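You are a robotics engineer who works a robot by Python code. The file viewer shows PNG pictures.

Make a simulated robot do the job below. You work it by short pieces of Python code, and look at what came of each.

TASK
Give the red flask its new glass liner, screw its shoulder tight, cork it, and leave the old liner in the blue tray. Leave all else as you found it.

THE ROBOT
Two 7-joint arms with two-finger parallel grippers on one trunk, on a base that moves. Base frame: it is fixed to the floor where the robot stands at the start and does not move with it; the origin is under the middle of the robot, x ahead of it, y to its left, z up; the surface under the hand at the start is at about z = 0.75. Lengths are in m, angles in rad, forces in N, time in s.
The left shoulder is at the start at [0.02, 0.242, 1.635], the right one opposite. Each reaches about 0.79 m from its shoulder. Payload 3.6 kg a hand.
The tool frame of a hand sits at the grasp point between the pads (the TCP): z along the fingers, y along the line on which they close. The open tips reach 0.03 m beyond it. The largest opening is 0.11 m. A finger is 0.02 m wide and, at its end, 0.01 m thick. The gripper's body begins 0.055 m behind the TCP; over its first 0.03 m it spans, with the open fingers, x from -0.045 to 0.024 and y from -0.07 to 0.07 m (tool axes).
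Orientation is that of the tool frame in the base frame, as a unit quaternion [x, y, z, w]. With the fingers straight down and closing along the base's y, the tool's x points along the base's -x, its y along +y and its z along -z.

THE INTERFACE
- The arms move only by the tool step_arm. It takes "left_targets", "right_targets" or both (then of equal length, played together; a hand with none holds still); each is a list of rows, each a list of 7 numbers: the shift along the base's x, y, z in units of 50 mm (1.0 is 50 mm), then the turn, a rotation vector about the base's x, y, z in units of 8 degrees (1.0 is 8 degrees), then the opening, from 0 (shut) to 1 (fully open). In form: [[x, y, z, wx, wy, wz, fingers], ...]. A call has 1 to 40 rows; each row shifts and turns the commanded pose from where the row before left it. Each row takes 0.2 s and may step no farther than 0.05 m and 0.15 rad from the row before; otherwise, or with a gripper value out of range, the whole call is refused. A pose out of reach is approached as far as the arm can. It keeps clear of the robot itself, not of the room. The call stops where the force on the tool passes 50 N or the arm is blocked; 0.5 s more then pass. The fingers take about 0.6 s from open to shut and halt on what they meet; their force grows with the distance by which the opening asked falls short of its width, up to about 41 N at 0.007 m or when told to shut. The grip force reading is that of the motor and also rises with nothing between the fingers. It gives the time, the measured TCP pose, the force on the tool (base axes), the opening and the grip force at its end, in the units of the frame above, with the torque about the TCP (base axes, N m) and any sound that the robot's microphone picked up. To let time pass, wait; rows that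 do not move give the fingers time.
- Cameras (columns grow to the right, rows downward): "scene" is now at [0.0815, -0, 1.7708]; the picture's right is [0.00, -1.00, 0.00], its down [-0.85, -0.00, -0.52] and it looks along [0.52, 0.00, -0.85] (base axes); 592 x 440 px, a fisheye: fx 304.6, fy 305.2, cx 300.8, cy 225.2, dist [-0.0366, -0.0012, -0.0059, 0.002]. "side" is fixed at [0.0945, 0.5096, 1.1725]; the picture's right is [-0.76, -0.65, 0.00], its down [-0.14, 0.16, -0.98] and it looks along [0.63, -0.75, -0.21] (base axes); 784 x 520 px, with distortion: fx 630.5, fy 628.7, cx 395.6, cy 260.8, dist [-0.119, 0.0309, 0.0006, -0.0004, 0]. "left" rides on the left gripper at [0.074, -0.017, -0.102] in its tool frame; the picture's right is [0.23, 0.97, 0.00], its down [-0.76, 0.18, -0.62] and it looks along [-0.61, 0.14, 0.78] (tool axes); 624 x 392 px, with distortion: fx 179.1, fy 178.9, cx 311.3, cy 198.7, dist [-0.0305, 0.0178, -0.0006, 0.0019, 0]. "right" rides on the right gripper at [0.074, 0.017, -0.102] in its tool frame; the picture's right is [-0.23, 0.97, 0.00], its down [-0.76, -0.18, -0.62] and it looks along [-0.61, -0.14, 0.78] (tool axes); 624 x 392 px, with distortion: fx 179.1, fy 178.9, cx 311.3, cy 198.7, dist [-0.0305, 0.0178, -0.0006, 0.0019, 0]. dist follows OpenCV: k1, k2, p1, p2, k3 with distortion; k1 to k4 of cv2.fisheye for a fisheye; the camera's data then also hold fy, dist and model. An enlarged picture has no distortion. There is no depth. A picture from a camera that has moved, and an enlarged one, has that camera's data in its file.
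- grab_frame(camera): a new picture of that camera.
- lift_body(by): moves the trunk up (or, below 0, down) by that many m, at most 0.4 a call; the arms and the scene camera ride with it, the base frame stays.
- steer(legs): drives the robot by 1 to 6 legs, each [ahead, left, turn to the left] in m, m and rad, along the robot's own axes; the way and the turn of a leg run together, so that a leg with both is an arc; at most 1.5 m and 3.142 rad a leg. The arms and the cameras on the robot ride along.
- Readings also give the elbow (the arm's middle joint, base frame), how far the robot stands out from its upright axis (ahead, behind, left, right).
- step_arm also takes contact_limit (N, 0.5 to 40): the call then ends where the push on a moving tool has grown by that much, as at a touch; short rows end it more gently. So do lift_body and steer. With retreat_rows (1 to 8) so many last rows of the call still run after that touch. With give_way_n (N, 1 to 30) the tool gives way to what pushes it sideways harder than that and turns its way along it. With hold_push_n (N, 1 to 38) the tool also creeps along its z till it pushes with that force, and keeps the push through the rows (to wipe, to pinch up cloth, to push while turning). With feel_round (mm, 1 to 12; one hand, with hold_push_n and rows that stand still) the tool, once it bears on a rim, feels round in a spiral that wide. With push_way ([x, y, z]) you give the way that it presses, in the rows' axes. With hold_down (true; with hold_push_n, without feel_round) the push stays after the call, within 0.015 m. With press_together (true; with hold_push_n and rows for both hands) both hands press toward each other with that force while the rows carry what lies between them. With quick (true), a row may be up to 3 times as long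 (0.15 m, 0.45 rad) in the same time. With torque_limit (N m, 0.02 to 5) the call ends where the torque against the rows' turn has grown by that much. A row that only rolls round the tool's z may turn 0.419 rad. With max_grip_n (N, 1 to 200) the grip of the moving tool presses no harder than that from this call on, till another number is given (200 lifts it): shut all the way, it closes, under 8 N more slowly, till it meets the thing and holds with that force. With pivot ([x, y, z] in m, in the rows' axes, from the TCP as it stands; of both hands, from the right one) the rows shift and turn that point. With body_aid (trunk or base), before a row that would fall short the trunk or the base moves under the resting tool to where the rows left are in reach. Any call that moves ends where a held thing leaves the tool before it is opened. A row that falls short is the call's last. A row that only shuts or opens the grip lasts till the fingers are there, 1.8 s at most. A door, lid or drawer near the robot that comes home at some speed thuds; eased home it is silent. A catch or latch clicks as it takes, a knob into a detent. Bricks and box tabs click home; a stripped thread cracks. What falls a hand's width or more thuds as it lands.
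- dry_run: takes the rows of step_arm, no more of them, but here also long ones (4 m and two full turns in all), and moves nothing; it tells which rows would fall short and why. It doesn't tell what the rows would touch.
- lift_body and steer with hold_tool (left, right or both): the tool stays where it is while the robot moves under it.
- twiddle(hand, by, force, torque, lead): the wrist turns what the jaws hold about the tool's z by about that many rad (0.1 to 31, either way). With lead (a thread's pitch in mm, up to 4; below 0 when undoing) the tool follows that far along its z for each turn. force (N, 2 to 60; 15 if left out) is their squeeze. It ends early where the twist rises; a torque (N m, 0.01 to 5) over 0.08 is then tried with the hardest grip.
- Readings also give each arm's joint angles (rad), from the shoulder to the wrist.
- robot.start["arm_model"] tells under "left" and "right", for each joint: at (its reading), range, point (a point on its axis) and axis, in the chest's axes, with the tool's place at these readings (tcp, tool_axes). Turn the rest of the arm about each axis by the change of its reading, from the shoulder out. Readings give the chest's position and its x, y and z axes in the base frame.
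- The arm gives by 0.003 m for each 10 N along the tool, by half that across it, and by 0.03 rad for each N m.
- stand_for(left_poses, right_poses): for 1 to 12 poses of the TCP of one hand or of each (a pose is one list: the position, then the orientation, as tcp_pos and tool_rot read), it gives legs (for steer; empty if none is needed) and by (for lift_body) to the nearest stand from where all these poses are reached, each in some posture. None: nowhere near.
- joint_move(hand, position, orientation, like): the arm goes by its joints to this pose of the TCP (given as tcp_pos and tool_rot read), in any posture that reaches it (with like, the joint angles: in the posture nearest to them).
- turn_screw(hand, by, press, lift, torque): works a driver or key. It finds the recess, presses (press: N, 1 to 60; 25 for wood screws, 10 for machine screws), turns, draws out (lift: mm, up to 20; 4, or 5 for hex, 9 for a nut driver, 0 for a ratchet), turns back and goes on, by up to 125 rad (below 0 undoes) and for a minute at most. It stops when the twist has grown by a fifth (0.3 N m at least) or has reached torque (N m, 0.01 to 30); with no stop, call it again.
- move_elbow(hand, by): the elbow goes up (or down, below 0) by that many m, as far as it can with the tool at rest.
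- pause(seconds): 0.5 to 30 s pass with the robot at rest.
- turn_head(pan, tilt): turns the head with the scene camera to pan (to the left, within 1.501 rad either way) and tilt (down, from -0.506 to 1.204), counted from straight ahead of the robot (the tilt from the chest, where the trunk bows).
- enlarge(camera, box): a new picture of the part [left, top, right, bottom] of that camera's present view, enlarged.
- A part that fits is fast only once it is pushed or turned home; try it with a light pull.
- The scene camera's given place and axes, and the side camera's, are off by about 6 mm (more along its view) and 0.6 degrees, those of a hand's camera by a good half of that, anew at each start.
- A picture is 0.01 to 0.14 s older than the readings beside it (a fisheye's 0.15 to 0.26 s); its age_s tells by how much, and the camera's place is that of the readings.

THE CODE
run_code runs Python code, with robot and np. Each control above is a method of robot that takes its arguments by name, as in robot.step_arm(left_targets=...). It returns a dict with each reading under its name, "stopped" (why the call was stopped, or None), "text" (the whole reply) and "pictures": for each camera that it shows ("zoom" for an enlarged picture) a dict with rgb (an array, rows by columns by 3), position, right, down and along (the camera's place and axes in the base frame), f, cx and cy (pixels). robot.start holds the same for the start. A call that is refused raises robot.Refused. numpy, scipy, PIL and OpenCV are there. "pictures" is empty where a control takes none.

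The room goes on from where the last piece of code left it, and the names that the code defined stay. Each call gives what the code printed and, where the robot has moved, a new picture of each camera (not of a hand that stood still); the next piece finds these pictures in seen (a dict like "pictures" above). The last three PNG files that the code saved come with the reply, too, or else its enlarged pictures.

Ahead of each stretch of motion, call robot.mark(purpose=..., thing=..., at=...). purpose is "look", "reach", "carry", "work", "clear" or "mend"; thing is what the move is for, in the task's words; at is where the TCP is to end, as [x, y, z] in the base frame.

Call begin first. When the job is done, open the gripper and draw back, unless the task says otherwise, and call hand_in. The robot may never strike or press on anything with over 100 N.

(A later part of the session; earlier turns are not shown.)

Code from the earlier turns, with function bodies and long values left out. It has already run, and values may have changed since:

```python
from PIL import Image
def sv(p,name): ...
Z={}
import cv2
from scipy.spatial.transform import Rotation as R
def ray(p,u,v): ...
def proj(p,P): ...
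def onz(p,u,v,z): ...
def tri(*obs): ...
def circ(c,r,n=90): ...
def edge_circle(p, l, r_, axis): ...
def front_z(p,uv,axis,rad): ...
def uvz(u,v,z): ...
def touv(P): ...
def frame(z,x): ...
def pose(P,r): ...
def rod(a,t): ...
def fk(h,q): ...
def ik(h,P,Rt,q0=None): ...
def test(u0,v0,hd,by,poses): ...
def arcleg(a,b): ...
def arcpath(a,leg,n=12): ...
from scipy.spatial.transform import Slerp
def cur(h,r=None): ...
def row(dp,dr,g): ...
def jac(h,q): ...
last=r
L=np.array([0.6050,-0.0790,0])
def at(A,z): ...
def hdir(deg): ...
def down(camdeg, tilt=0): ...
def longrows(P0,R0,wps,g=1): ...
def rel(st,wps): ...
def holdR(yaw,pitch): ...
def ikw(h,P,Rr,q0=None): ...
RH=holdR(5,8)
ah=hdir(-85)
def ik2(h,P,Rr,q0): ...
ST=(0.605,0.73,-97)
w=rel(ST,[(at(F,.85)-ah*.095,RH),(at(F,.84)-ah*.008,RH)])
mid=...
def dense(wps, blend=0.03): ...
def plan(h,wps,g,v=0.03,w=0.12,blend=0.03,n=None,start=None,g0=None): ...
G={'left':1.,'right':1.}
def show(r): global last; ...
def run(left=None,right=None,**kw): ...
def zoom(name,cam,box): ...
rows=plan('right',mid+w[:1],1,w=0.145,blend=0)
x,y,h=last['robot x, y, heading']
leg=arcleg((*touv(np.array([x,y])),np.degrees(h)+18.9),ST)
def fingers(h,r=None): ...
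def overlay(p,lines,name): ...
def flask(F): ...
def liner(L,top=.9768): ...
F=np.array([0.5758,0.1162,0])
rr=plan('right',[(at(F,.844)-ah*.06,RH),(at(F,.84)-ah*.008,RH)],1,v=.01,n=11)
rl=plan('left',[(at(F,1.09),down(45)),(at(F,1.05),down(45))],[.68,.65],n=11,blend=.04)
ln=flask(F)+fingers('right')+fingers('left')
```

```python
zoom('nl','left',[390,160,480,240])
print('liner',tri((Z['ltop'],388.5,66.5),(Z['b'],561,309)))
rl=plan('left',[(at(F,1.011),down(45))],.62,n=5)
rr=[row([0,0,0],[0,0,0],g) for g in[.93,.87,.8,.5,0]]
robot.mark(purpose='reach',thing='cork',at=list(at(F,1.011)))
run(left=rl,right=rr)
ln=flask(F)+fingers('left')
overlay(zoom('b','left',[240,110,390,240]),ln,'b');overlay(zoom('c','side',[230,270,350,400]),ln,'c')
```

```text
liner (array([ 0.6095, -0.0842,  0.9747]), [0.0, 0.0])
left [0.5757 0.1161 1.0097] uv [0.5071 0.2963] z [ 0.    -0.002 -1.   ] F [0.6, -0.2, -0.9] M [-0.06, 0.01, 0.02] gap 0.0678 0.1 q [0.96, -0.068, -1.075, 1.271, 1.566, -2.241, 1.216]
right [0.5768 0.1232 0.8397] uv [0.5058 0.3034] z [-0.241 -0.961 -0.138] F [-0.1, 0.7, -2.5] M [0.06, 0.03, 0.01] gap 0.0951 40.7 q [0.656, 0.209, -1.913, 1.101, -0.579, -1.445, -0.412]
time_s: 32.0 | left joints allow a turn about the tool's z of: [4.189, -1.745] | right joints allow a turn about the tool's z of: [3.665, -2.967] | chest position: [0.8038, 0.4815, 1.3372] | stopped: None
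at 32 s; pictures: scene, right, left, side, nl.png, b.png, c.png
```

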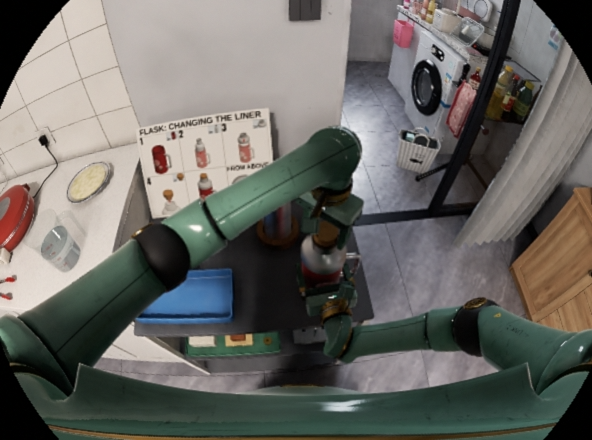

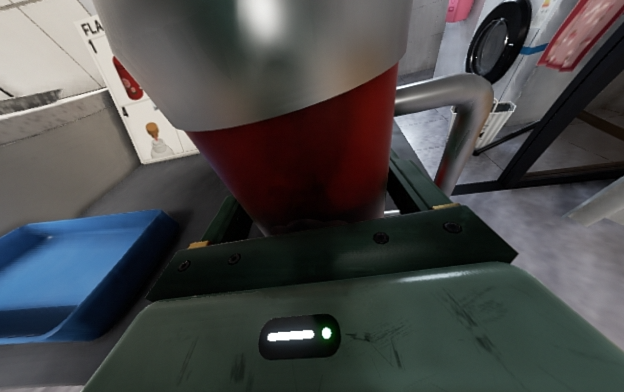

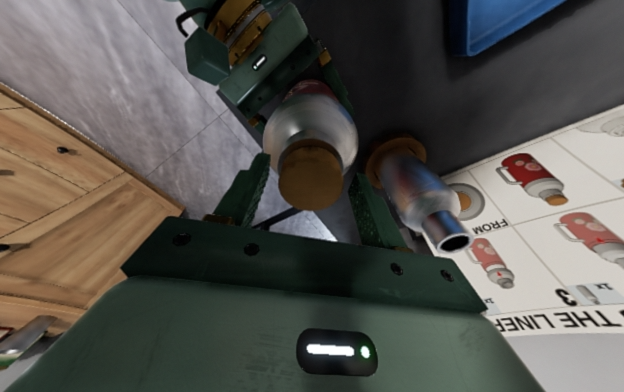

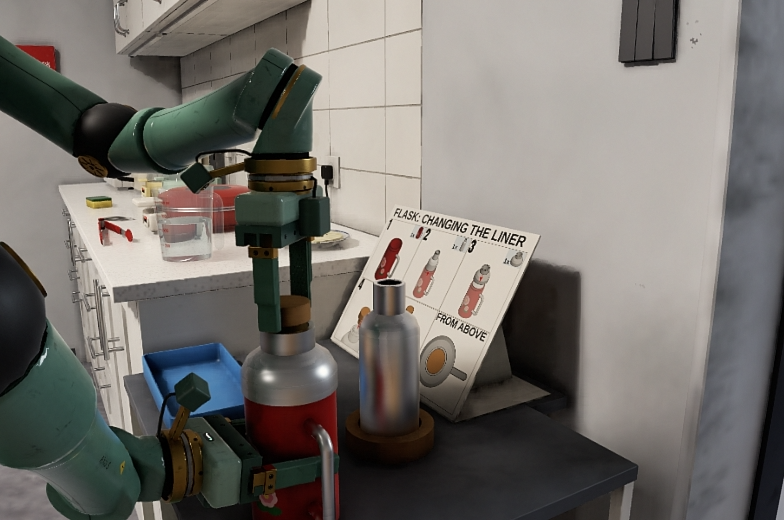

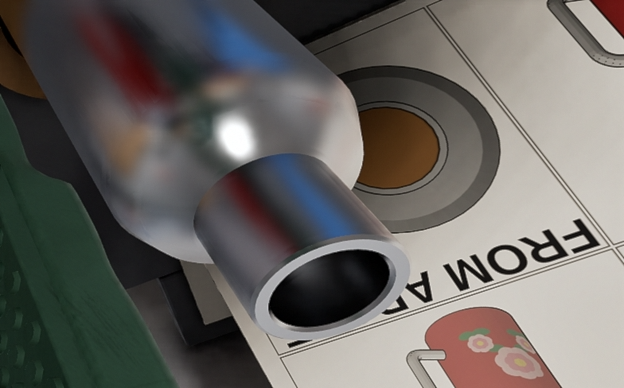

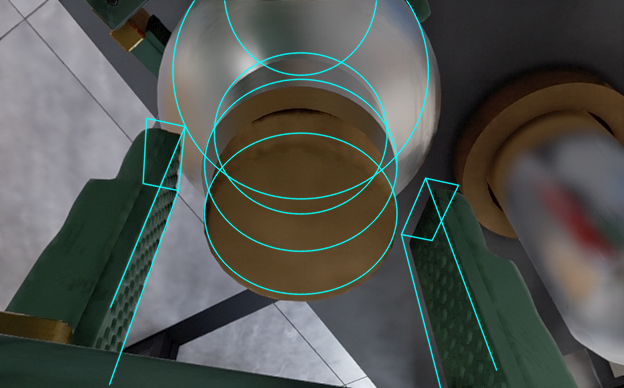

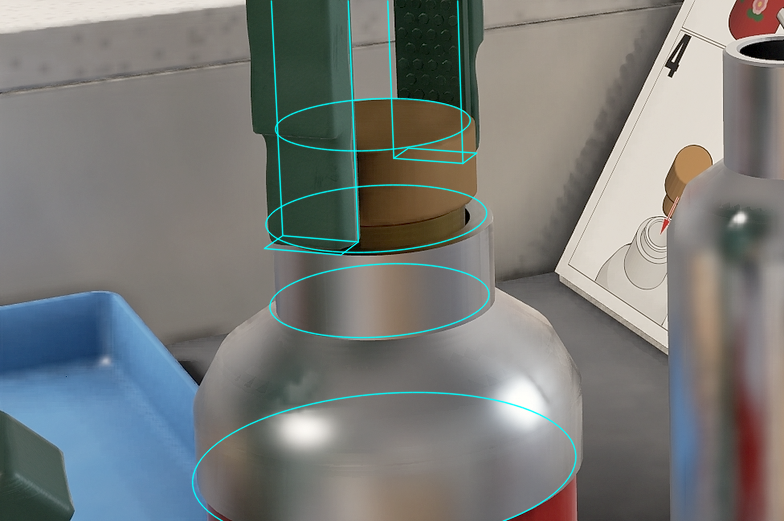

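```python
Z0=np.zeros(3)
robot.mark(purpose='work',thing='cork',at=list(at(F,1.06)))
run(left=[row(Z0,Z0,0)])
CORK0=cur('left')
run(left=[row([0,0,.002],[0,0,.015],0)]*4)
if abs(last['left_wrist_force'][2])<38 and last['left_finger_gap']>.04:
    run(left=[row([0,0,d],[0,0,-.006],0) for d in[.002,.003,.003,.004,.004,.005,.006,.008,.008,.005]])
zoom('b','left',[240,90,390,240]);zoom('c','side',[220,240,360,400])
```

```text
left [0.5783 0.1156 1.0108] uv [0.5097 0.2967] z [ 0.002 -0.001 -1.   ] F [-0.2, -0.9, -0.4] M [0.0, 0.0, 0.02] gap 0.0469 41.4 q [0.962, -0.066, -1.075, 1.274, 1.571, -2.244, 1.22]
right [0.5759 0.1227 0.8401] uv [0.5051 0.3026] z [-0.241 -0.96  -0.14 ] F [-0.1, 0.2, -3.2] M [0.05, -0.03, -0.01] gap 0.0951 40.9 q [0.658, 0.208, -1.913, 1.103, -0.578, -1.443, -0.414]
time_s: 33.7 | left_mean force: [-0.05, 0.2, 0.0] | right_mean force: [0.11, 0.05, -3.01] | left joints allow a turn about the tool's z of: [4.189, -1.745] | chest position: [0.8036, 0.4812, 1.3373] | stopped: None
left [0.5766 0.1165 1.0187] uv [0.5078 0.297 ] z [ 0.003  0.003 -1.   ] F [-0.4, -0.4, 0.9] M [0.0, -0.03, -0.03] gap 0.0469 40.4 q [0.976, -0.065, -1.073, 1.283, 1.604, -2.269, 1.3]
right [0.576  0.1226 0.8401] uv [0.5052 0.3026] z [-0.239 -0.961 -0.138] F [-0.4, 0.3, -2.7] M [0.07, 0.01, 0.01] gap 0.0951 40.8 q [0.658, 0.208, -1.913, 1.103, -0.578, -1.443, -0.414]
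time_s: 35.0 | left joints allow a turn about the tool's z of: [4.189, -1.571] | chest position: [0.8036, 0.4812, 1.3373] | stopped: None
left [0.5779 0.1158 1.0659] uv [0.5092 0.2967] z [ 0.  0. -1.] F [-0.3, -0.6, -0.2] M [0.01, 0.01, -0.02] gap 0.0469 41.0 q [1.063, -0.054, -1.066, 1.349, 1.792, -2.41, 1.398]
right [0.5759 0.123  0.8397] uv [0.505  0.3029] z [-0.24  -0.961 -0.139] F [-0.5, -0.2, -2.9] M [-0.02, 0.05, 0.01] gap 0.0951 40.3 q [0.656, 0.208, -1.913, 1.103, -0.579, -1.445, -0.412]
time_s: 37.3 | left joints allow a turn about the tool's z of: [4.538, -1.745] | chest position: [0.8037, 0.4812, 1.3368] | stopped: None
at 37 s; pictures: scene, left, side, b.png, c.png
```

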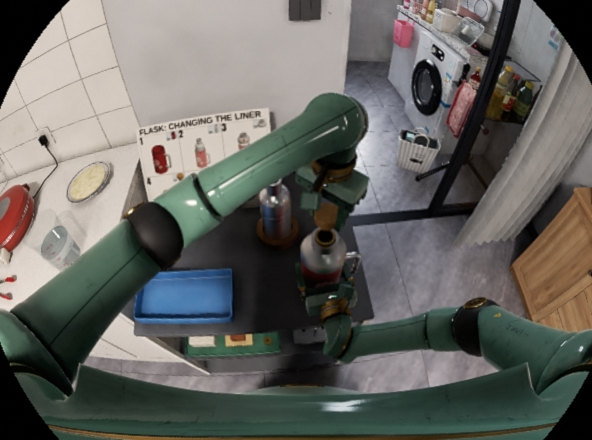

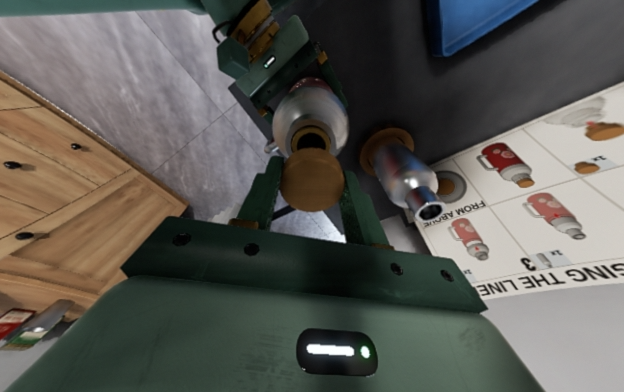

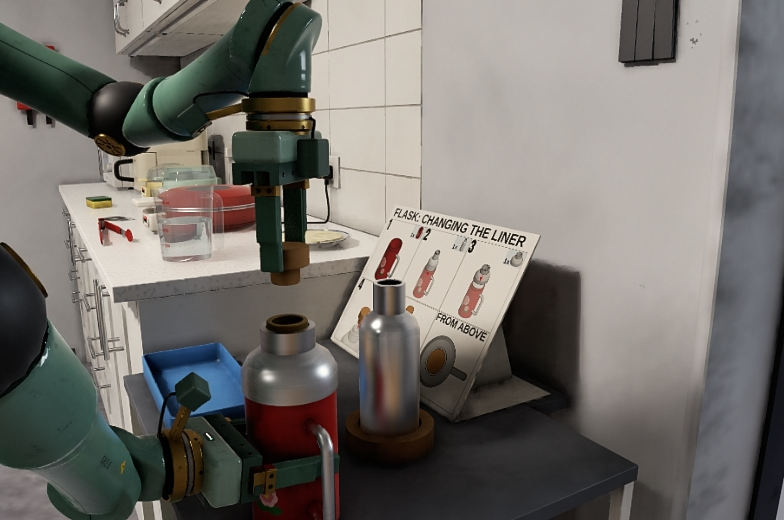

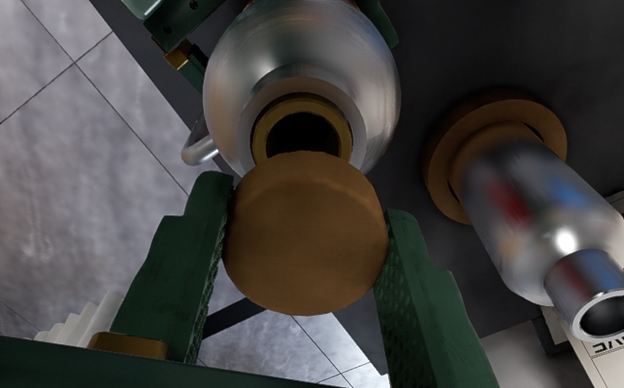

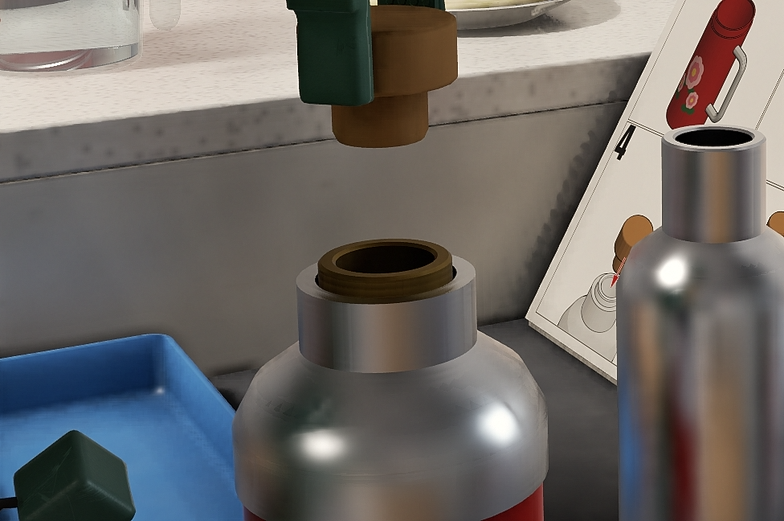

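```python
p=Z['c'];Fs=F[:2]
print('plug',edge_circle(p,(332,136),(428,134),Fs),front_z(p,(380,148),Fs,.014),'head bottom',front_z(p,(385,96),Fs,.023),'old neck top',edge_circle(p,(317,263),(453,255),Fs))
CK=uvz(.68,.215,0)
rl=plan('left',[(at(CK,1.04),down(45)),(at(CK,.808),down(45))],0,v=.035,blend=.07)
print(robot.dry_run(left_targets=rl+[row([0,0,-.015],Z0,0)])['text'])
robot.mark(purpose='carry',thing='cork',at=list(at(CK,.798)))
run(left=rl)
run(left=[row([0,0,-.002],Z0,0)]*8,contact_limit=3)
zoom('b','left',[240,90,390,240])
```

```text
plug (np.float64(0.0295), array([1.02  , 1.0193]), array([0.5747, 0.1149])) 1.0189 head bottom 1.0372 old neck top (np.float64(0.0424), array([0.9792, 0.9795]), array([0.5746, 0.1148]))
every row is in reach
left [ 0.7124 -0.0172  0.809 ] uv [0.6796 0.2145] z [ 0.  0. -1.] F [-1.4, -0.7, 0.1] M [0.02, 0.03, 0.01] gap 0.0469 41.0 q [0.799, 0.061, -0.911, 0.646, 1.063, -1.435, 0.222]
right [0.576  0.1231 0.8397] uv [0.5051 0.303 ] z [-0.241 -0.96  -0.14 ] F [0.5, 0.1, -1.2] M [0.0, 0.0, -0.01] gap 0.0951 40.4 q [0.656, 0.206, -1.913, 1.098, -0.579, -1.443, -0.41]
time_s: 40.6 | left joints allow a turn about the tool's z of: [3.142, -2.967] | chest position: [0.8039, 0.4814, 1.3375] | stopped: None
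left [ 0.7114 -0.0173  0.7981] uv [0.6786 0.2141] z [ 0.  0. -1.] F [0.0, 0.1, -1.1] M [-0.02, 0.01, -0.02] gap 0.0469 40.9 q [0.819, 0.019, -0.915, 0.532, 1.047, -1.36, 0.157]
right [0.5759 0.1228 0.8397] uv [0.5051 0.3027] z [-0.239 -0.961 -0.138] F [0.6, 0.4, -0.2] M [0.03, 0.05, -0.03] gap 0.0951 40.5 q [0.656, 0.204, -1.913, 1.094, -0.581, -1.443, -0.408]
time_s: 42.6 | left joints allow a turn about the tool's z of: [3.142, -2.967] | chest position: [0.8039, 0.4815, 1.3375] | stopped in row 8 (left hand): the force on the tool changed by as much as was asked; the commanded pose now lies on the row's line, as far along as the tool got | stopped: stopped in row 8 (left hand): the force on the tool changed by as much as was asked; the commanded pose now lies on the row's line, as far along as the tool got
at 43 s; pictures: scene, left, side, b.png
```

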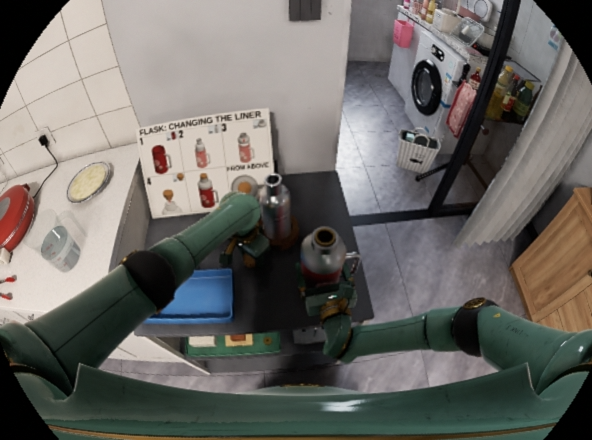

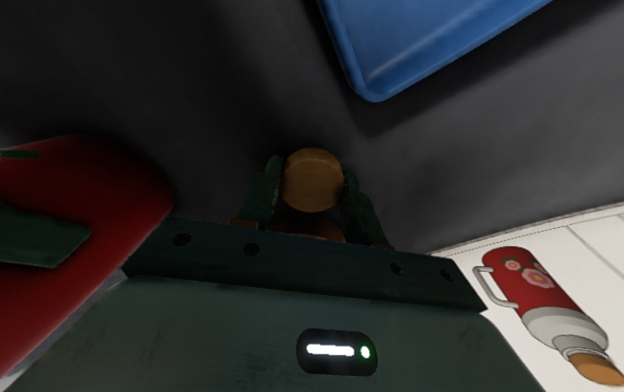

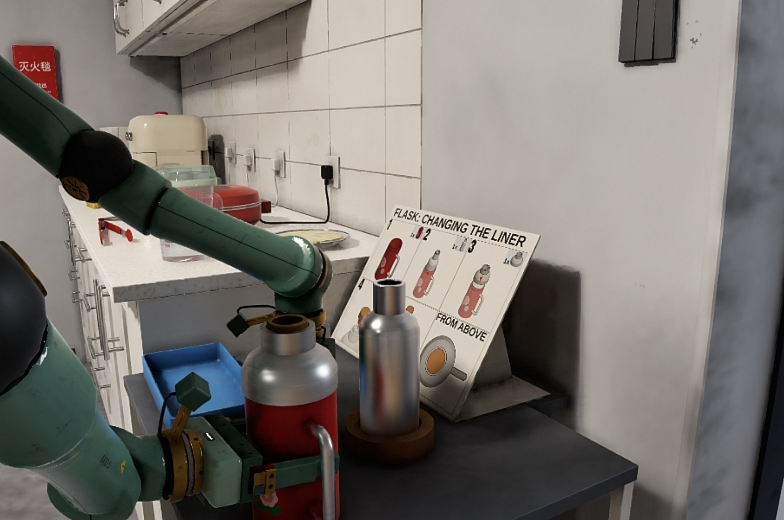

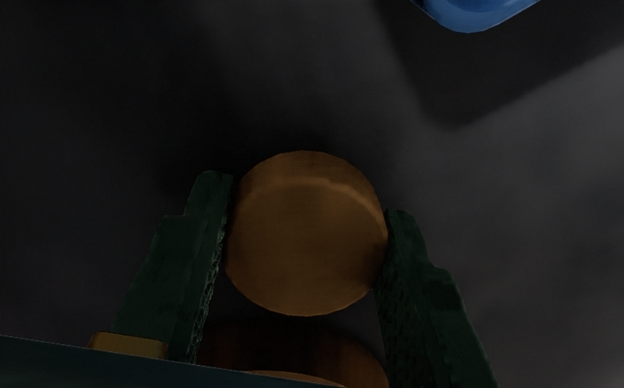

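```python
CKP=(np.array([0.7119,-0.0173,0.7981]),down(45))
F=np.array([0.5755,0.1157,0])
robot.mark(purpose='clear',thing='cork',at=list(CKP[0]))
run(left=[row(Z0,Z0,.6)])
rl=plan('left',[(at(CK,.96),down(45)),(at(CK*.8+F*.2,1.04),down(20)),(at(F,1.045),down(-85)),(at(F,1.02),down(-95))],.66,v=.04,w=.145,blend=[.04,.04,.02])
print(len(rl),robot.dry_run(left_targets=rl+[row([0,0,-.034],Z0,.66)]+[row(Z0,[0,0,1.0],.66)]*4)['text'])
robot.mark(purpose='reach',thing="flask's shoulder",at=list(at(F,.986)))
run(left=rl)
ln=flask(F)[:-1]+fingers('left')+[circ(at(F,.9805),.021)]
overlay(zoom('b','left',[240,90,390,240]),ln,'b');overlay(zoom('c','side',[220,270,360,420]),ln,'c')
```

```text
left [ 0.7128 -0.0158  0.7977] uv [0.6795 0.2159] z [ 0.  0. -1.] F [-0.1, 1.2, -0.5] M [0.02, -0.01, -0.03] gap 0.0657 0.1 q [0.817, 0.019, -0.915, 0.534, 1.045, -1.358, 0.159]
right [0.5759 0.1228 0.8397] uv [0.5051 0.3027] z [-0.239 -0.961 -0.138] F [0.6, 0.6, 0.9] M [-0.04, -0.01, -0.03] gap 0.0951 40.9 q [0.656, 0.206, -1.913, 1.094, -0.581, -1.443, -0.408]
time_s: 43.1 | left_mean force: [-0.29, -0.22, -0.23] | right_mean force: [0.58, 0.47, -0.39] | left joints allow a turn about the tool's z of: [3.142, -2.967] | chest position: [0.8039, 0.4815, 1.3375] | stopped: None
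23 every row is in reach
left [0.5749 0.1147 1.0193] uv [0.5068 0.2947] z [ 0.006  0.006 -1.   ] F [-1.2, 0.1, 0.3] M [-0.01, -0.01, 0.0] gap 0.073 0.0 q [0.906, -0.12, -0.949, 1.262, 1.532, -2.374, -1.225]
right [0.5759 0.1231 0.8397] uv [0.505 0.303] z [-0.239 -0.961 -0.138] F [0.2, 0.2, 0.2] M [0.02, 0.05, -0.02] gap 0.0951 40.6 q [0.654, 0.206, -1.913, 1.096, -0.581, -1.443, -0.408]
time_s: 48.2 | left joints allow a turn about the tool's z of: [1.745, -4.189] | chest position: [0.8038, 0.4815, 1.3376] | stopped: None
at 48 s; pictures: scene, left, side, b.png, c.png
```

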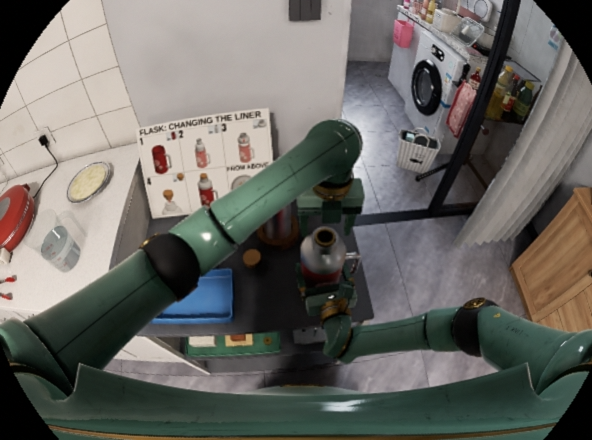

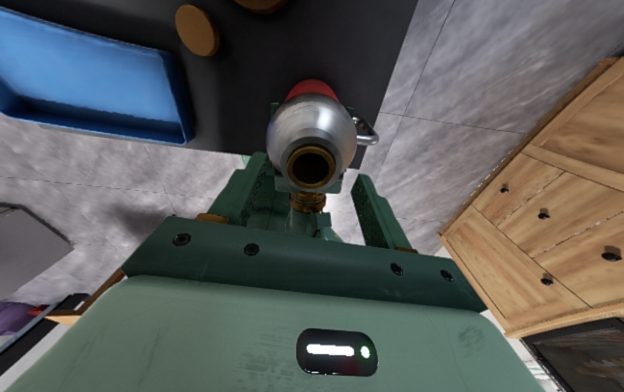

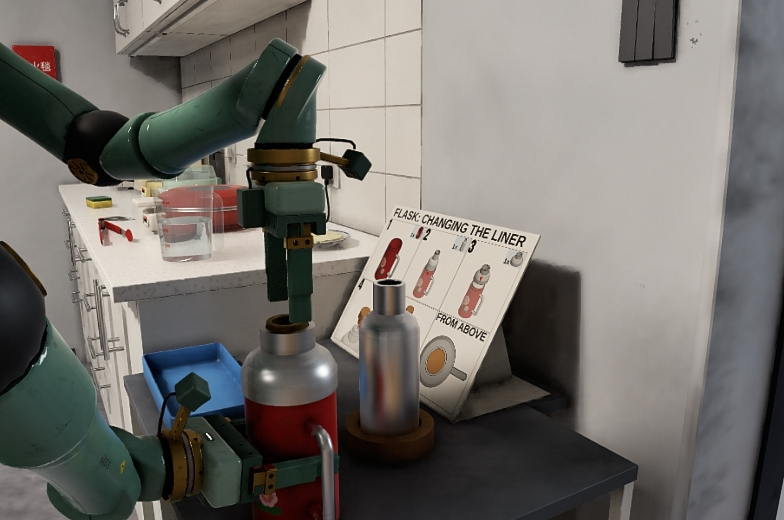

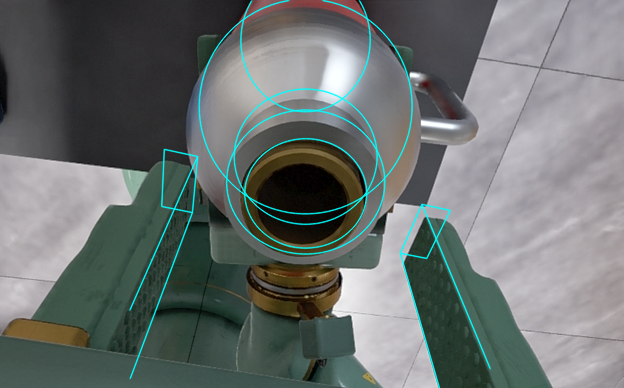

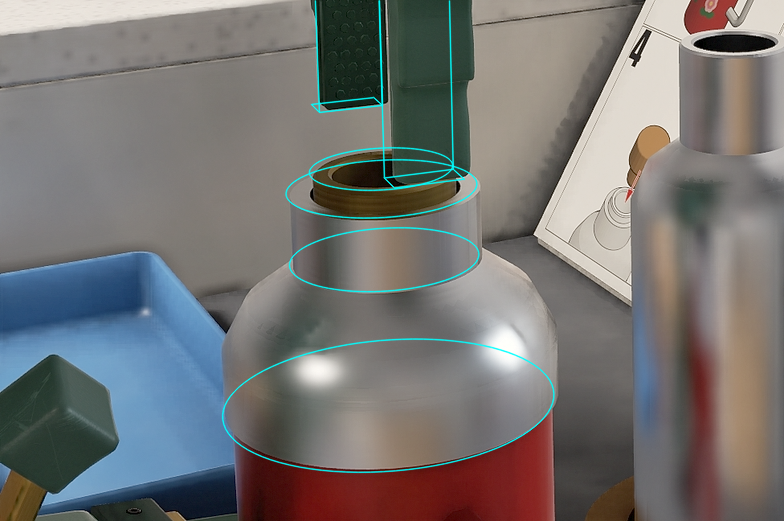

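```python
zoom('ck','left',[160,0,240,70]);print('cork top on cart',onz(seen['left'],196,30,.787))
run(left=plan('left',[(at(F,.987),down(-95))],.6,n=5,start=(np.array([.5748,.1145,1.0198]),down(-95)))+[row(Z0,Z0,0)])
robot.mark(purpose='work',thing="flask's shoulder",at=list(at(F,.99)))
YAW=-95.
for k in range(2):
    run(left=[row(Z0,[0,0,.03],0)]*3);YAW+=np.degrees(.09)
zoom('c','side',[200,270,400,520])
```

```text
cork top on cart [ 0.7127 -0.018   0.787 ]
left [0.5759 0.1154 0.9879] uv [0.5075 0.2957] z [ 0.002  0.001 -1.   ] F [-0.2, -1.2, 1.4] M [0.05, 0.06, -0.03] gap 0.0545 40.9 q [0.864, -0.12, -0.972, 1.215, 1.408, -2.239, -1.337]
right [0.577  0.1232 0.8385] uv [0.506  0.3035] z [-0.24  -0.961 -0.135] F [-0.8, -0.1, -1.0] M [-0.11, -0.04, 0.09] gap 0.0951 40.3 q [0.654, 0.206, -1.913, 1.094, -0.583, -1.445, -0.408]
time_s: 50.3 | left joints allow a turn about the tool's z of: [1.571, -2.618] | chest position: [0.8038, 0.4815, 1.3377] | stopped: None
left [0.5763 0.1155 0.9879] uv [0.5078 0.2959] z [ 0.006  0.002 -1.   ] F [1.2, 0.2, 1.1] M [0.02, -0.02, -0.63] gap 0.0545 41.1 q [0.864, -0.122, -0.967, 1.213, 1.407, -2.244, -1.267]
right [0.5774 0.1235 0.8385] uv [0.5063 0.3039] z [-0.225 -0.965 -0.137] F [0.7, 0.4, 0.1] M [-0.02, 0.02, 0.62] gap 0.0951 41.0 q [0.663, 0.213, -1.925, 1.103, -0.592, -1.431, -0.405]
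time_s: 51.2 | left joints allow a turn about the tool's z of: [1.745, -2.443] | chest position: [0.8041, 0.4817, 1.3376] | stopped: None
left [0.576  0.1154 0.9879] uv [0.5076 0.2958] z [ 0.004  0.001 -1.   ] F [0.8, -0.1, 2.1] M [0.05, -0.08, -0.57] gap 0.0545 40.9 q [0.86, -0.124, -0.962, 1.211, 1.403, -2.248, -1.173]
right [0.577  0.1234 0.8385] uv [0.5059 0.3036] z [-0.225 -0.965 -0.137] F [1.2, 0.3, -0.5] M [-0.05, -0.03, 0.49] gap 0.0951 40.4 q [0.661, 0.211, -1.923, 1.101, -0.592, -1.433, -0.405]
time_s: 52.1 | left joints allow a turn about the tool's z of: [1.745, -2.443] | chest position: [0.8039, 0.4818, 1.3376] | stopped: None
at 52 s; pictures: scene, left, side, ck.png, c.png
```

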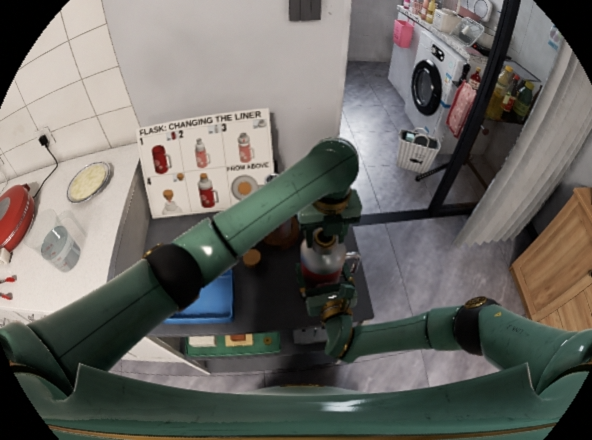

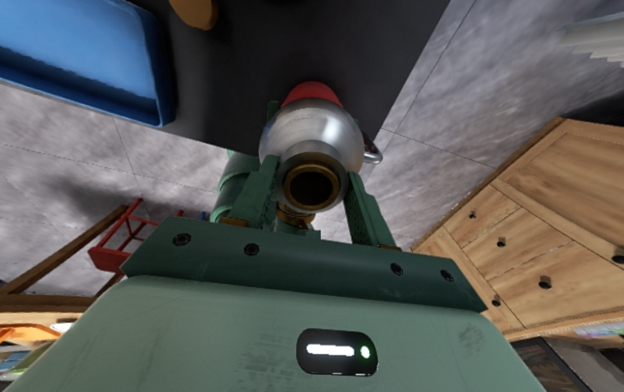

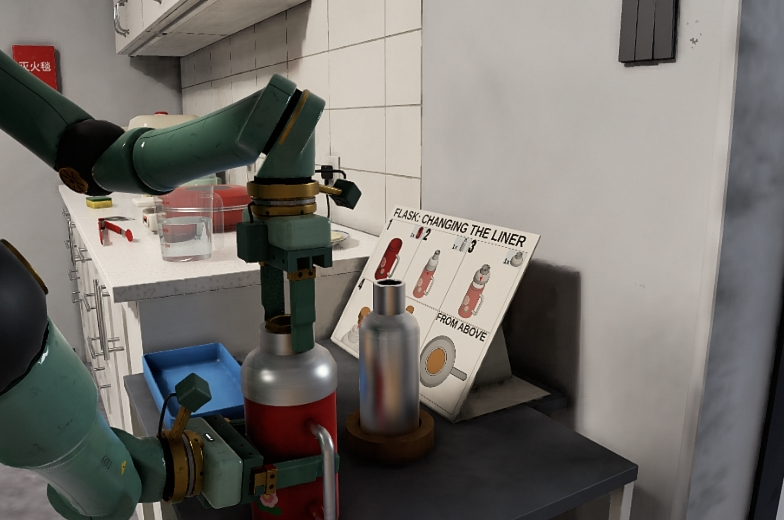

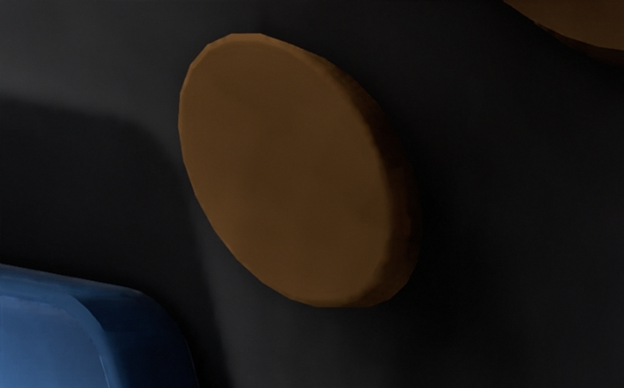

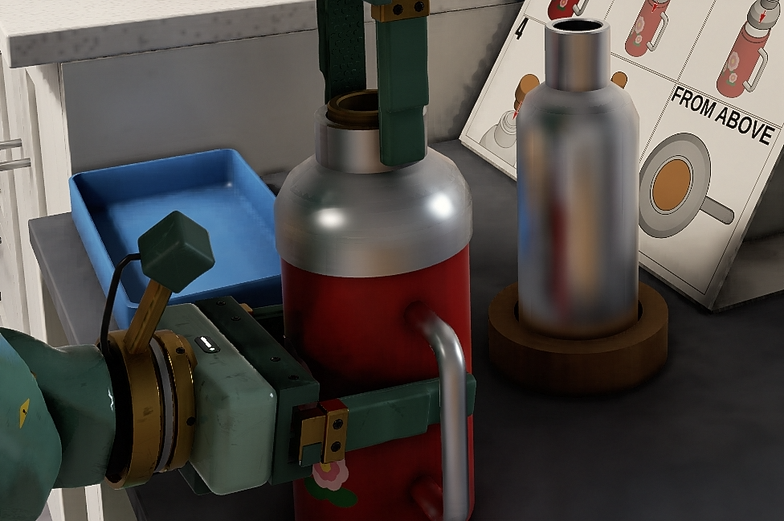

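```python
def turnrows(ang,dz,g,w=.145):
    n=int(np.ceil(abs(ang)/w))+1;wt=np.ones(n);wt[0]=wt[-1]=.5;wt/=wt.sum()
    return [row([0,0,dz*k],[0,0,ang*k],g) for k in wt]
ang=np.radians(140-YAW)
rl=turnrows(ang,ang/2/np.pi*.004,0);t=robot.dry_run(left_targets=rl)['text'];print(len(rl),t)
if t.startswith('every row'):
    run(left=rl,torque_limit=0.8);YAW=140
    zoom('c','side',[200,270,400,520])
```

```text
29 every row is in reach
left [0.5757 0.1169 0.9891] uv [0.5068 0.2971] z [ 0.001  0.002 -1.   ] F [0.2, 2.5, -0.7] M [0.0, 0.03, -0.09] gap 0.0545 40.9 q [0.744, -0.225, -0.747, 1.218, 1.232, -2.384, 2.702]
right [0.5772 0.1218 0.8391] uv [0.5066 0.3022] z [-0.238 -0.961 -0.143] F [-0.6, -2.2, -0.3] M [0.21, 0.0, 0.08] gap 0.0951 40.6 q [0.658, 0.208, -1.915, 1.1, -0.578, -1.436, -0.414]
time_s: 58.2 | left joints allow a turn about the tool's z of: [5.76, -0.349] | chest position: [0.8049, 0.4814, 1.339] | stopped: None
at 58 s; pictures: scene, left, side, c.png
```

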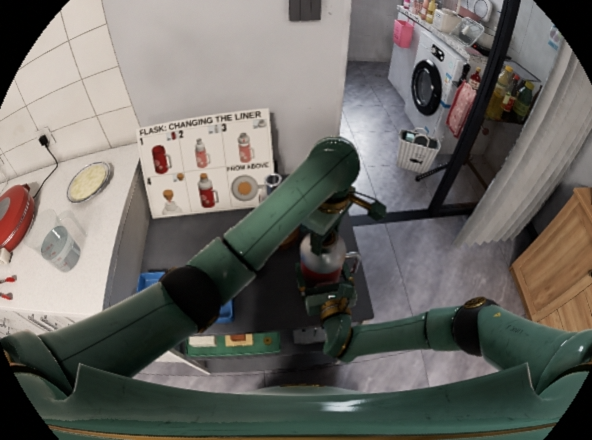

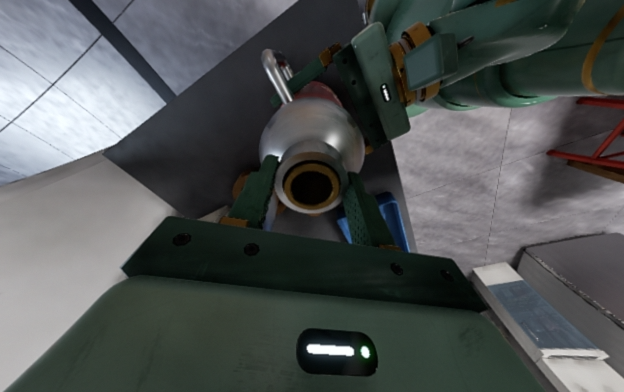

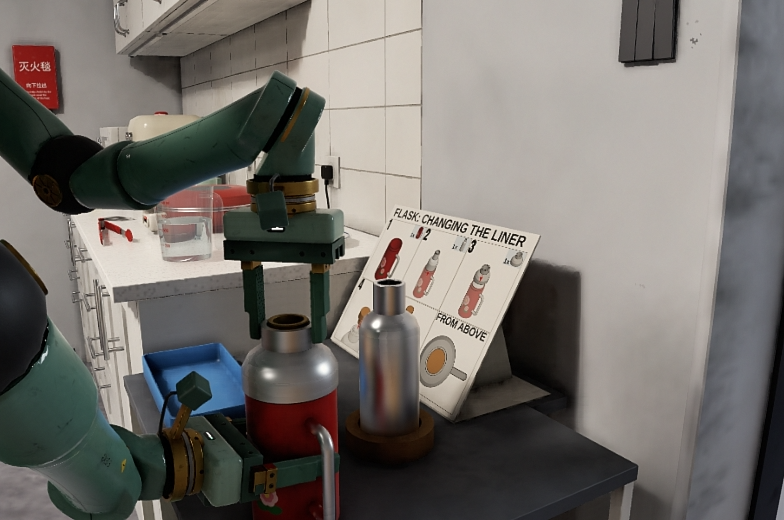

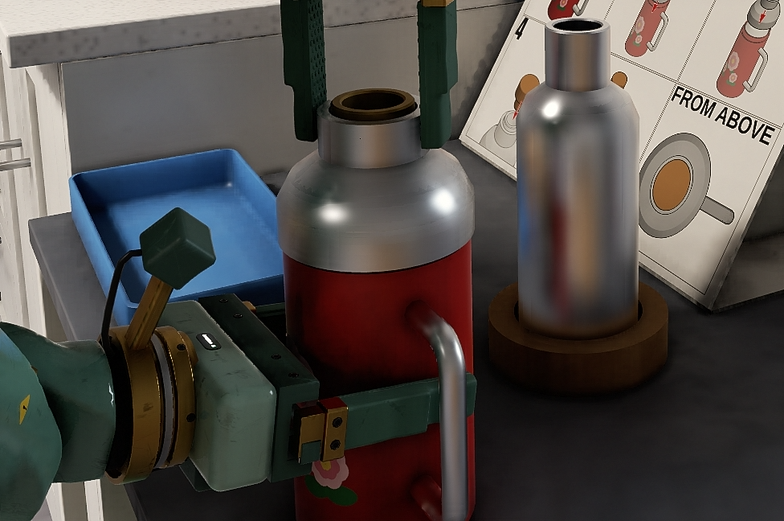

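```python
run(left=[row([0,0,.001],Z0,0)]*3)
zoom('c','side',[200,270,400,520])
```

```text
left [0.5757 0.1167 0.9892] uv [0.5069 0.2969] z [ 0.002  0.003 -1.   ] F [-0.2, 1.7, -7.6] M [0.0, 0.05, -0.02] gap 0.0545 40.6 q [0.744, -0.225, -0.745, 1.218, 1.234, -2.386, 2.702]
right [0.5772 0.1217 0.8392] uv [0.5067 0.3021] z [-0.24  -0.96  -0.145] F [-1.3, -2.1, 1.1] M [0.26, -0.07, 0.04] gap 0.0951 41.3 q [0.658, 0.208, -1.913, 1.103, -0.576, -1.438, -0.417]
time_s: 58.8 | left joints allow a turn about the tool's z of: [5.76, -0.175] | chest position: [0.8048, 0.4811, 1.3389] | stopped: None
at 59 s; pictures: scene, side, c.png
```

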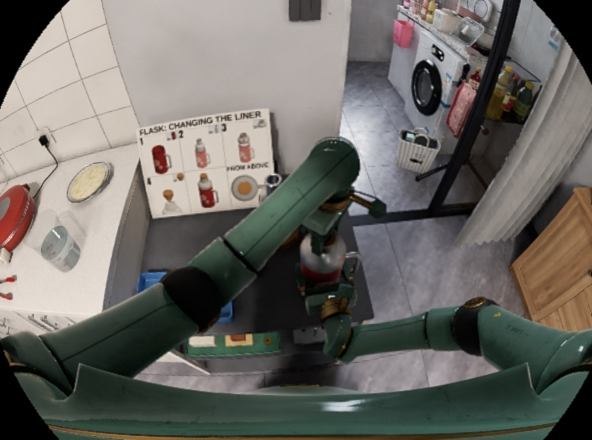

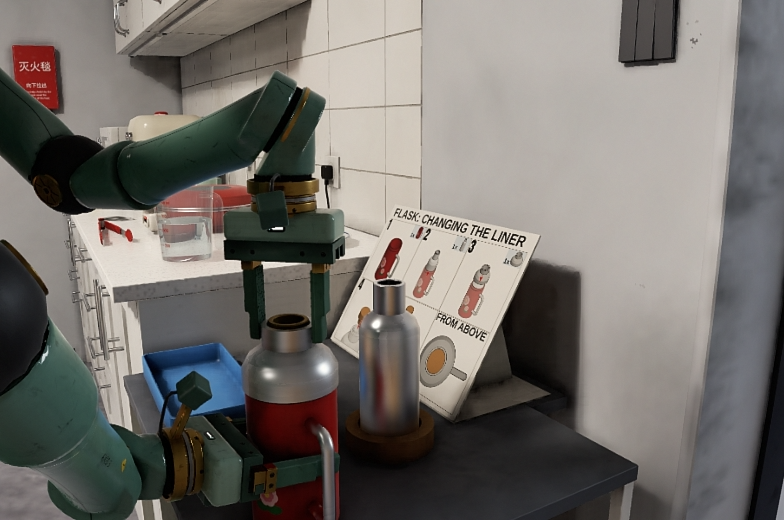

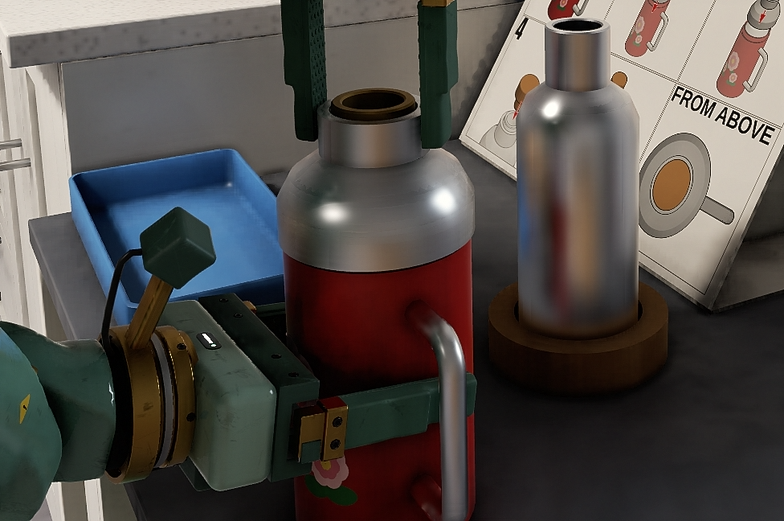

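```python
rl=[row([0,.0003,-.003],Z0,0),row(Z0,Z0,.6)]+turnrows(np.radians(-315),0,.6,w=.4)+[row(Z0,Z0,0)]
t=robot.dry_run(left_targets=rl)['text'];print(len(rl),t)
if t.startswith('every row'):
    run(left=rl[:-1]);run(left=rl[-1:]);YAW=-175
    ang=np.radians(175)
    run(left=turnrows(ang,ang/2/np.pi*.004+.0025,0),torque_limit=0.8);YAW=0
    zoom('c','side',[200,270,400,520])
```

```text
18 every row is in reach
left [0.5752 0.1164 0.9917] uv [0.5065 0.2964] z [ 0.004  0.001 -1.   ] F [0.1, -0.5, 1.0] M [-0.01, 0.04, -0.03] gap 0.0656 0.1 q [0.956, -0.068, -1.119, 1.225, 1.513, -2.14, -2.705]
right [0.5779 0.1231 0.8386] uv [0.5069 0.3037] z [-0.24  -0.961 -0.137] F [-0.3, 0.0, -0.1] M [0.0, 0.01, 0.03] gap 0.0951 40.6 q [0.654, 0.206, -1.913, 1.096, -0.581, -1.443, -0.41]
time_s: 62.9 | left joints allow a turn about the tool's z of: [0.175, -5.76] | chest position: [0.8049, 0.4813, 1.3387] | stopped: None
left [0.5745 0.1157 0.9899] uv [0.506  0.2956] z [ 0.004  0.001 -1.   ] F [0.1, 0.4, 0.5] M [0.02, 0.02, 0.02] gap 0.0543 40.6 q [0.956, -0.07, -1.117, 1.216, 1.513, -2.136, -2.712]
right [0.5772 0.1217 0.839 ] uv [0.5067 0.3021] z [-0.238 -0.961 -0.137] F [0.4, -1.3, 0.3] M [-0.06, -0.02, 0.04] gap 0.0951 40.7 q [0.656, 0.206, -1.913, 1.096, -0.581, -1.443, -0.41]
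time_s: 63.8 | left_mean force: [-0.1, 0.47, -0.01] | right_mean force: [0.03, -0.27, 0.05] | left joints allow a turn about the tool's z of: [0.175, -5.76] | chest position: [0.8049, 0.4811, 1.3387] | stopped: None
left [0.5759 0.1163 0.99  ] uv [0.5072 0.2966] z [-0.001  0.004 -1.   ] F [-0.2, -0.4, -7.5] M [-0.07, 0.0, -0.05] gap 0.0543 40.6 q [0.895, -0.098, -1.016, 1.23, 1.461, -2.224, 0.339]
right [0.5781 0.1223 0.8397] uv [0.5073 0.303 ] z [-0.237 -0.962 -0.136] F [-1.0, -0.4, 1.4] M [-0.02, 0.05, 0.05] gap 0.0951 41.2 q [0.656, 0.208, -1.913, 1.101, -0.583, -1.443, -0.408]
time_s: 68.7 | left joints allow a turn about the tool's z of: [3.316, -2.618] | chest position: [0.8043, 0.481, 1.3382] | stopped: None
at 69 s; pictures: scene, left, side, c.png
```

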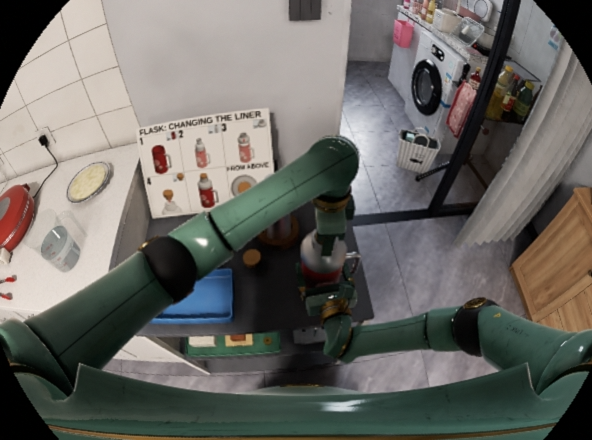

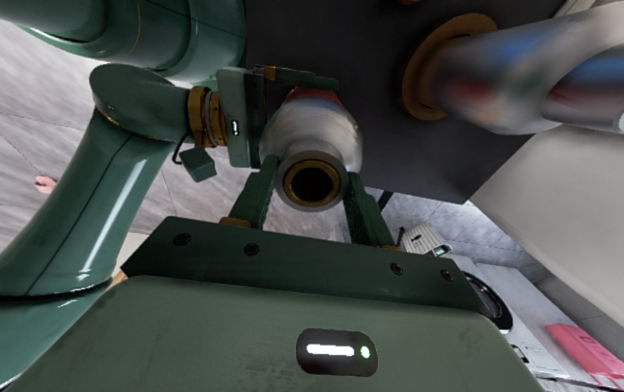

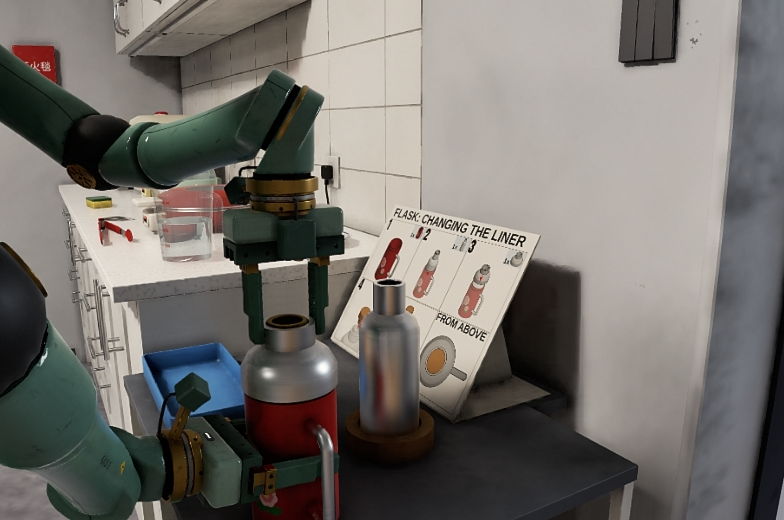

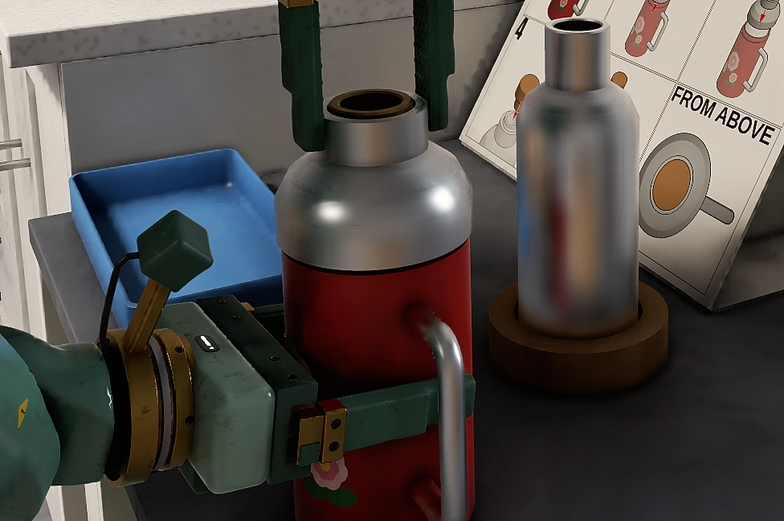

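```python
ang=np.radians(145)
run(left=turnrows(ang,ang/2/np.pi*.003,0),torque_limit=0.8);YAW=145
zoom('c','side',[200,270,400,520])
```

```text
left [0.5761 0.1165 0.9931] uv [0.5073 0.2968] z [ 0.001  0.002 -1.   ] F [-0.9, 0.9, -8.6] M [0.07, -0.05, -0.06] gap 0.0543 40.9 q [0.787, -0.182, -0.826, 1.232, 1.319, -2.361, 2.838]
right [0.5784 0.1219 0.8397] uv [0.5077 0.3027] z [-0.236 -0.962 -0.138] F [0.4, -0.2, 3.9] M [0.12, -0.04, 0.08] gap 0.0951 40.6 q [0.658, 0.208, -1.915, 1.103, -0.579, -1.442, -0.415]
time_s: 72.9 | left joints allow a turn about the tool's z of: [5.76, -0.175] | chest position: [0.8044, 0.4809, 1.3382] | stopped: None
at 73 s; pictures: scene, left, side, c.png
```

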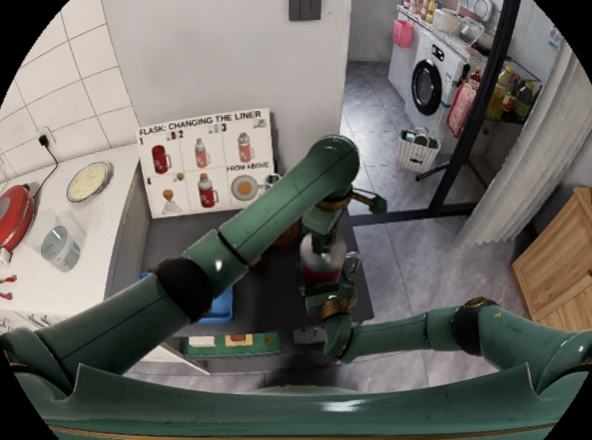

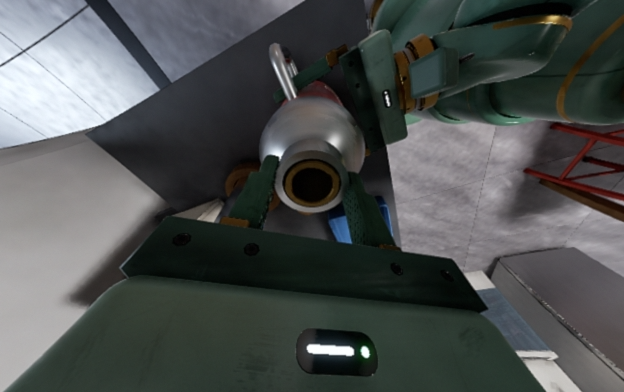

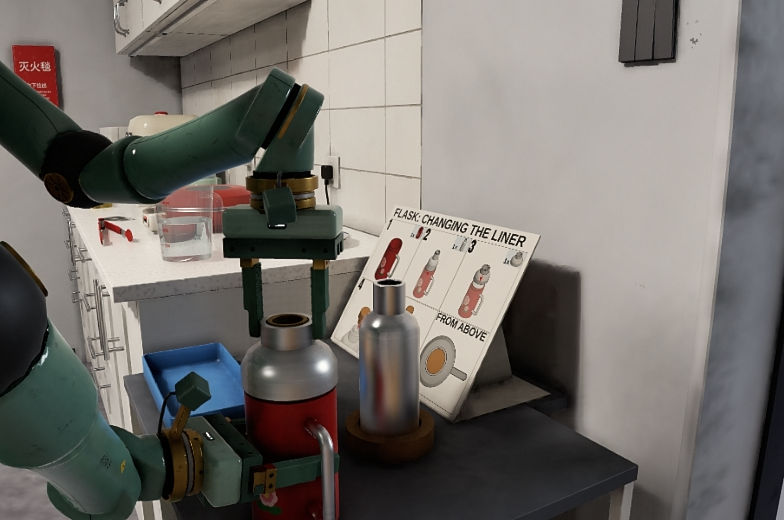

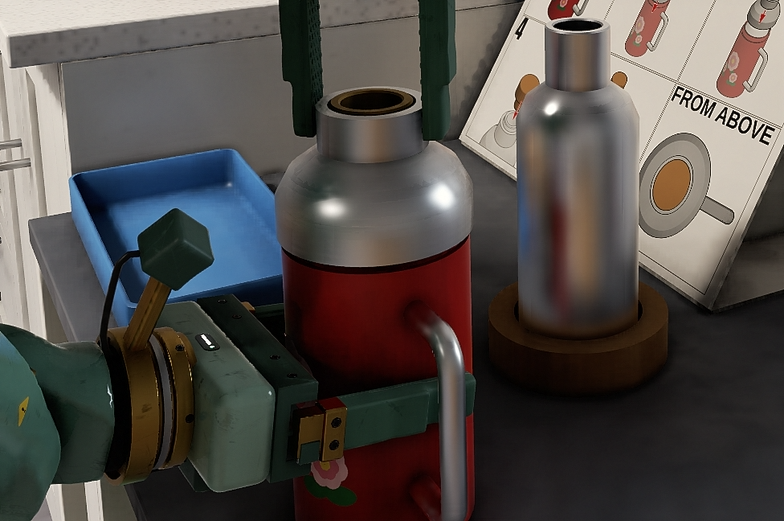

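```python
rl=[row([0,0,-.003],Z0,0),row(Z0,Z0,.6)]+turnrows(np.radians(-320),0,.6,w=.4)+[row(Z0,Z0,0)]
run(left=rl);YAW=-175
ang=np.radians(185)
run(left=turnrows(ang,ang/2/np.pi*.003+.0025,0,w=.2),torque_limit=0.8);YAW=10
zoom('c','side',[200,270,400,520])
```

```text
left [0.5761 0.1167 0.9931] uv [0.5072 0.297 ] z [ 0.002  0.002 -1.   ] F [-0.3, 2.1, 1.1] M [0.19, -0.05, -0.02] gap 0.0539 40.8 q [0.965, -0.065, -1.124, 1.227, 1.529, -2.14, -2.702]
right [0.5784 0.1222 0.8395] uv [0.5076 0.303 ] z [-0.24  -0.961 -0.135] F [0.2, -0.8, -0.8] M [-0.08, 0.06, -0.01] gap 0.0951 40.7 q [0.654, 0.206, -1.913, 1.094, -0.583, -1.445, -0.408]
time_s: 77.9 | left joints allow a turn about the tool's z of: [0.175, -5.76] | chest position: [0.8047, 0.4814, 1.3382] | stopped: None
left [0.5748 0.1147 0.995 ] uv [0.5067 0.2947] z [ 0.006  0.001 -1.   ] F [3.1, 1.4, -2.3] M [-0.08, -0.08, -0.04] gap 0.0539 41.4 q [0.911, -0.098, -1.028, 1.222, 1.477, -2.224, 0.524]
right [0.5777 0.1221 0.8398] uv [0.507  0.3026] z [-0.238 -0.961 -0.14 ] F [-2.1, -0.2, 2.4] M [0.04, -0.2, 0.06] gap 0.0951 40.2 q [0.656, 0.208, -1.913, 1.098, -0.583, -1.438, -0.405]
time_s: 81.9 | left joints allow a turn about the tool's z of: [3.491, -2.443] | chest position: [0.8057, 0.4817, 1.3388] | stopped: None
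at 82 s; pictures: scene, right, left, side, c.png
```

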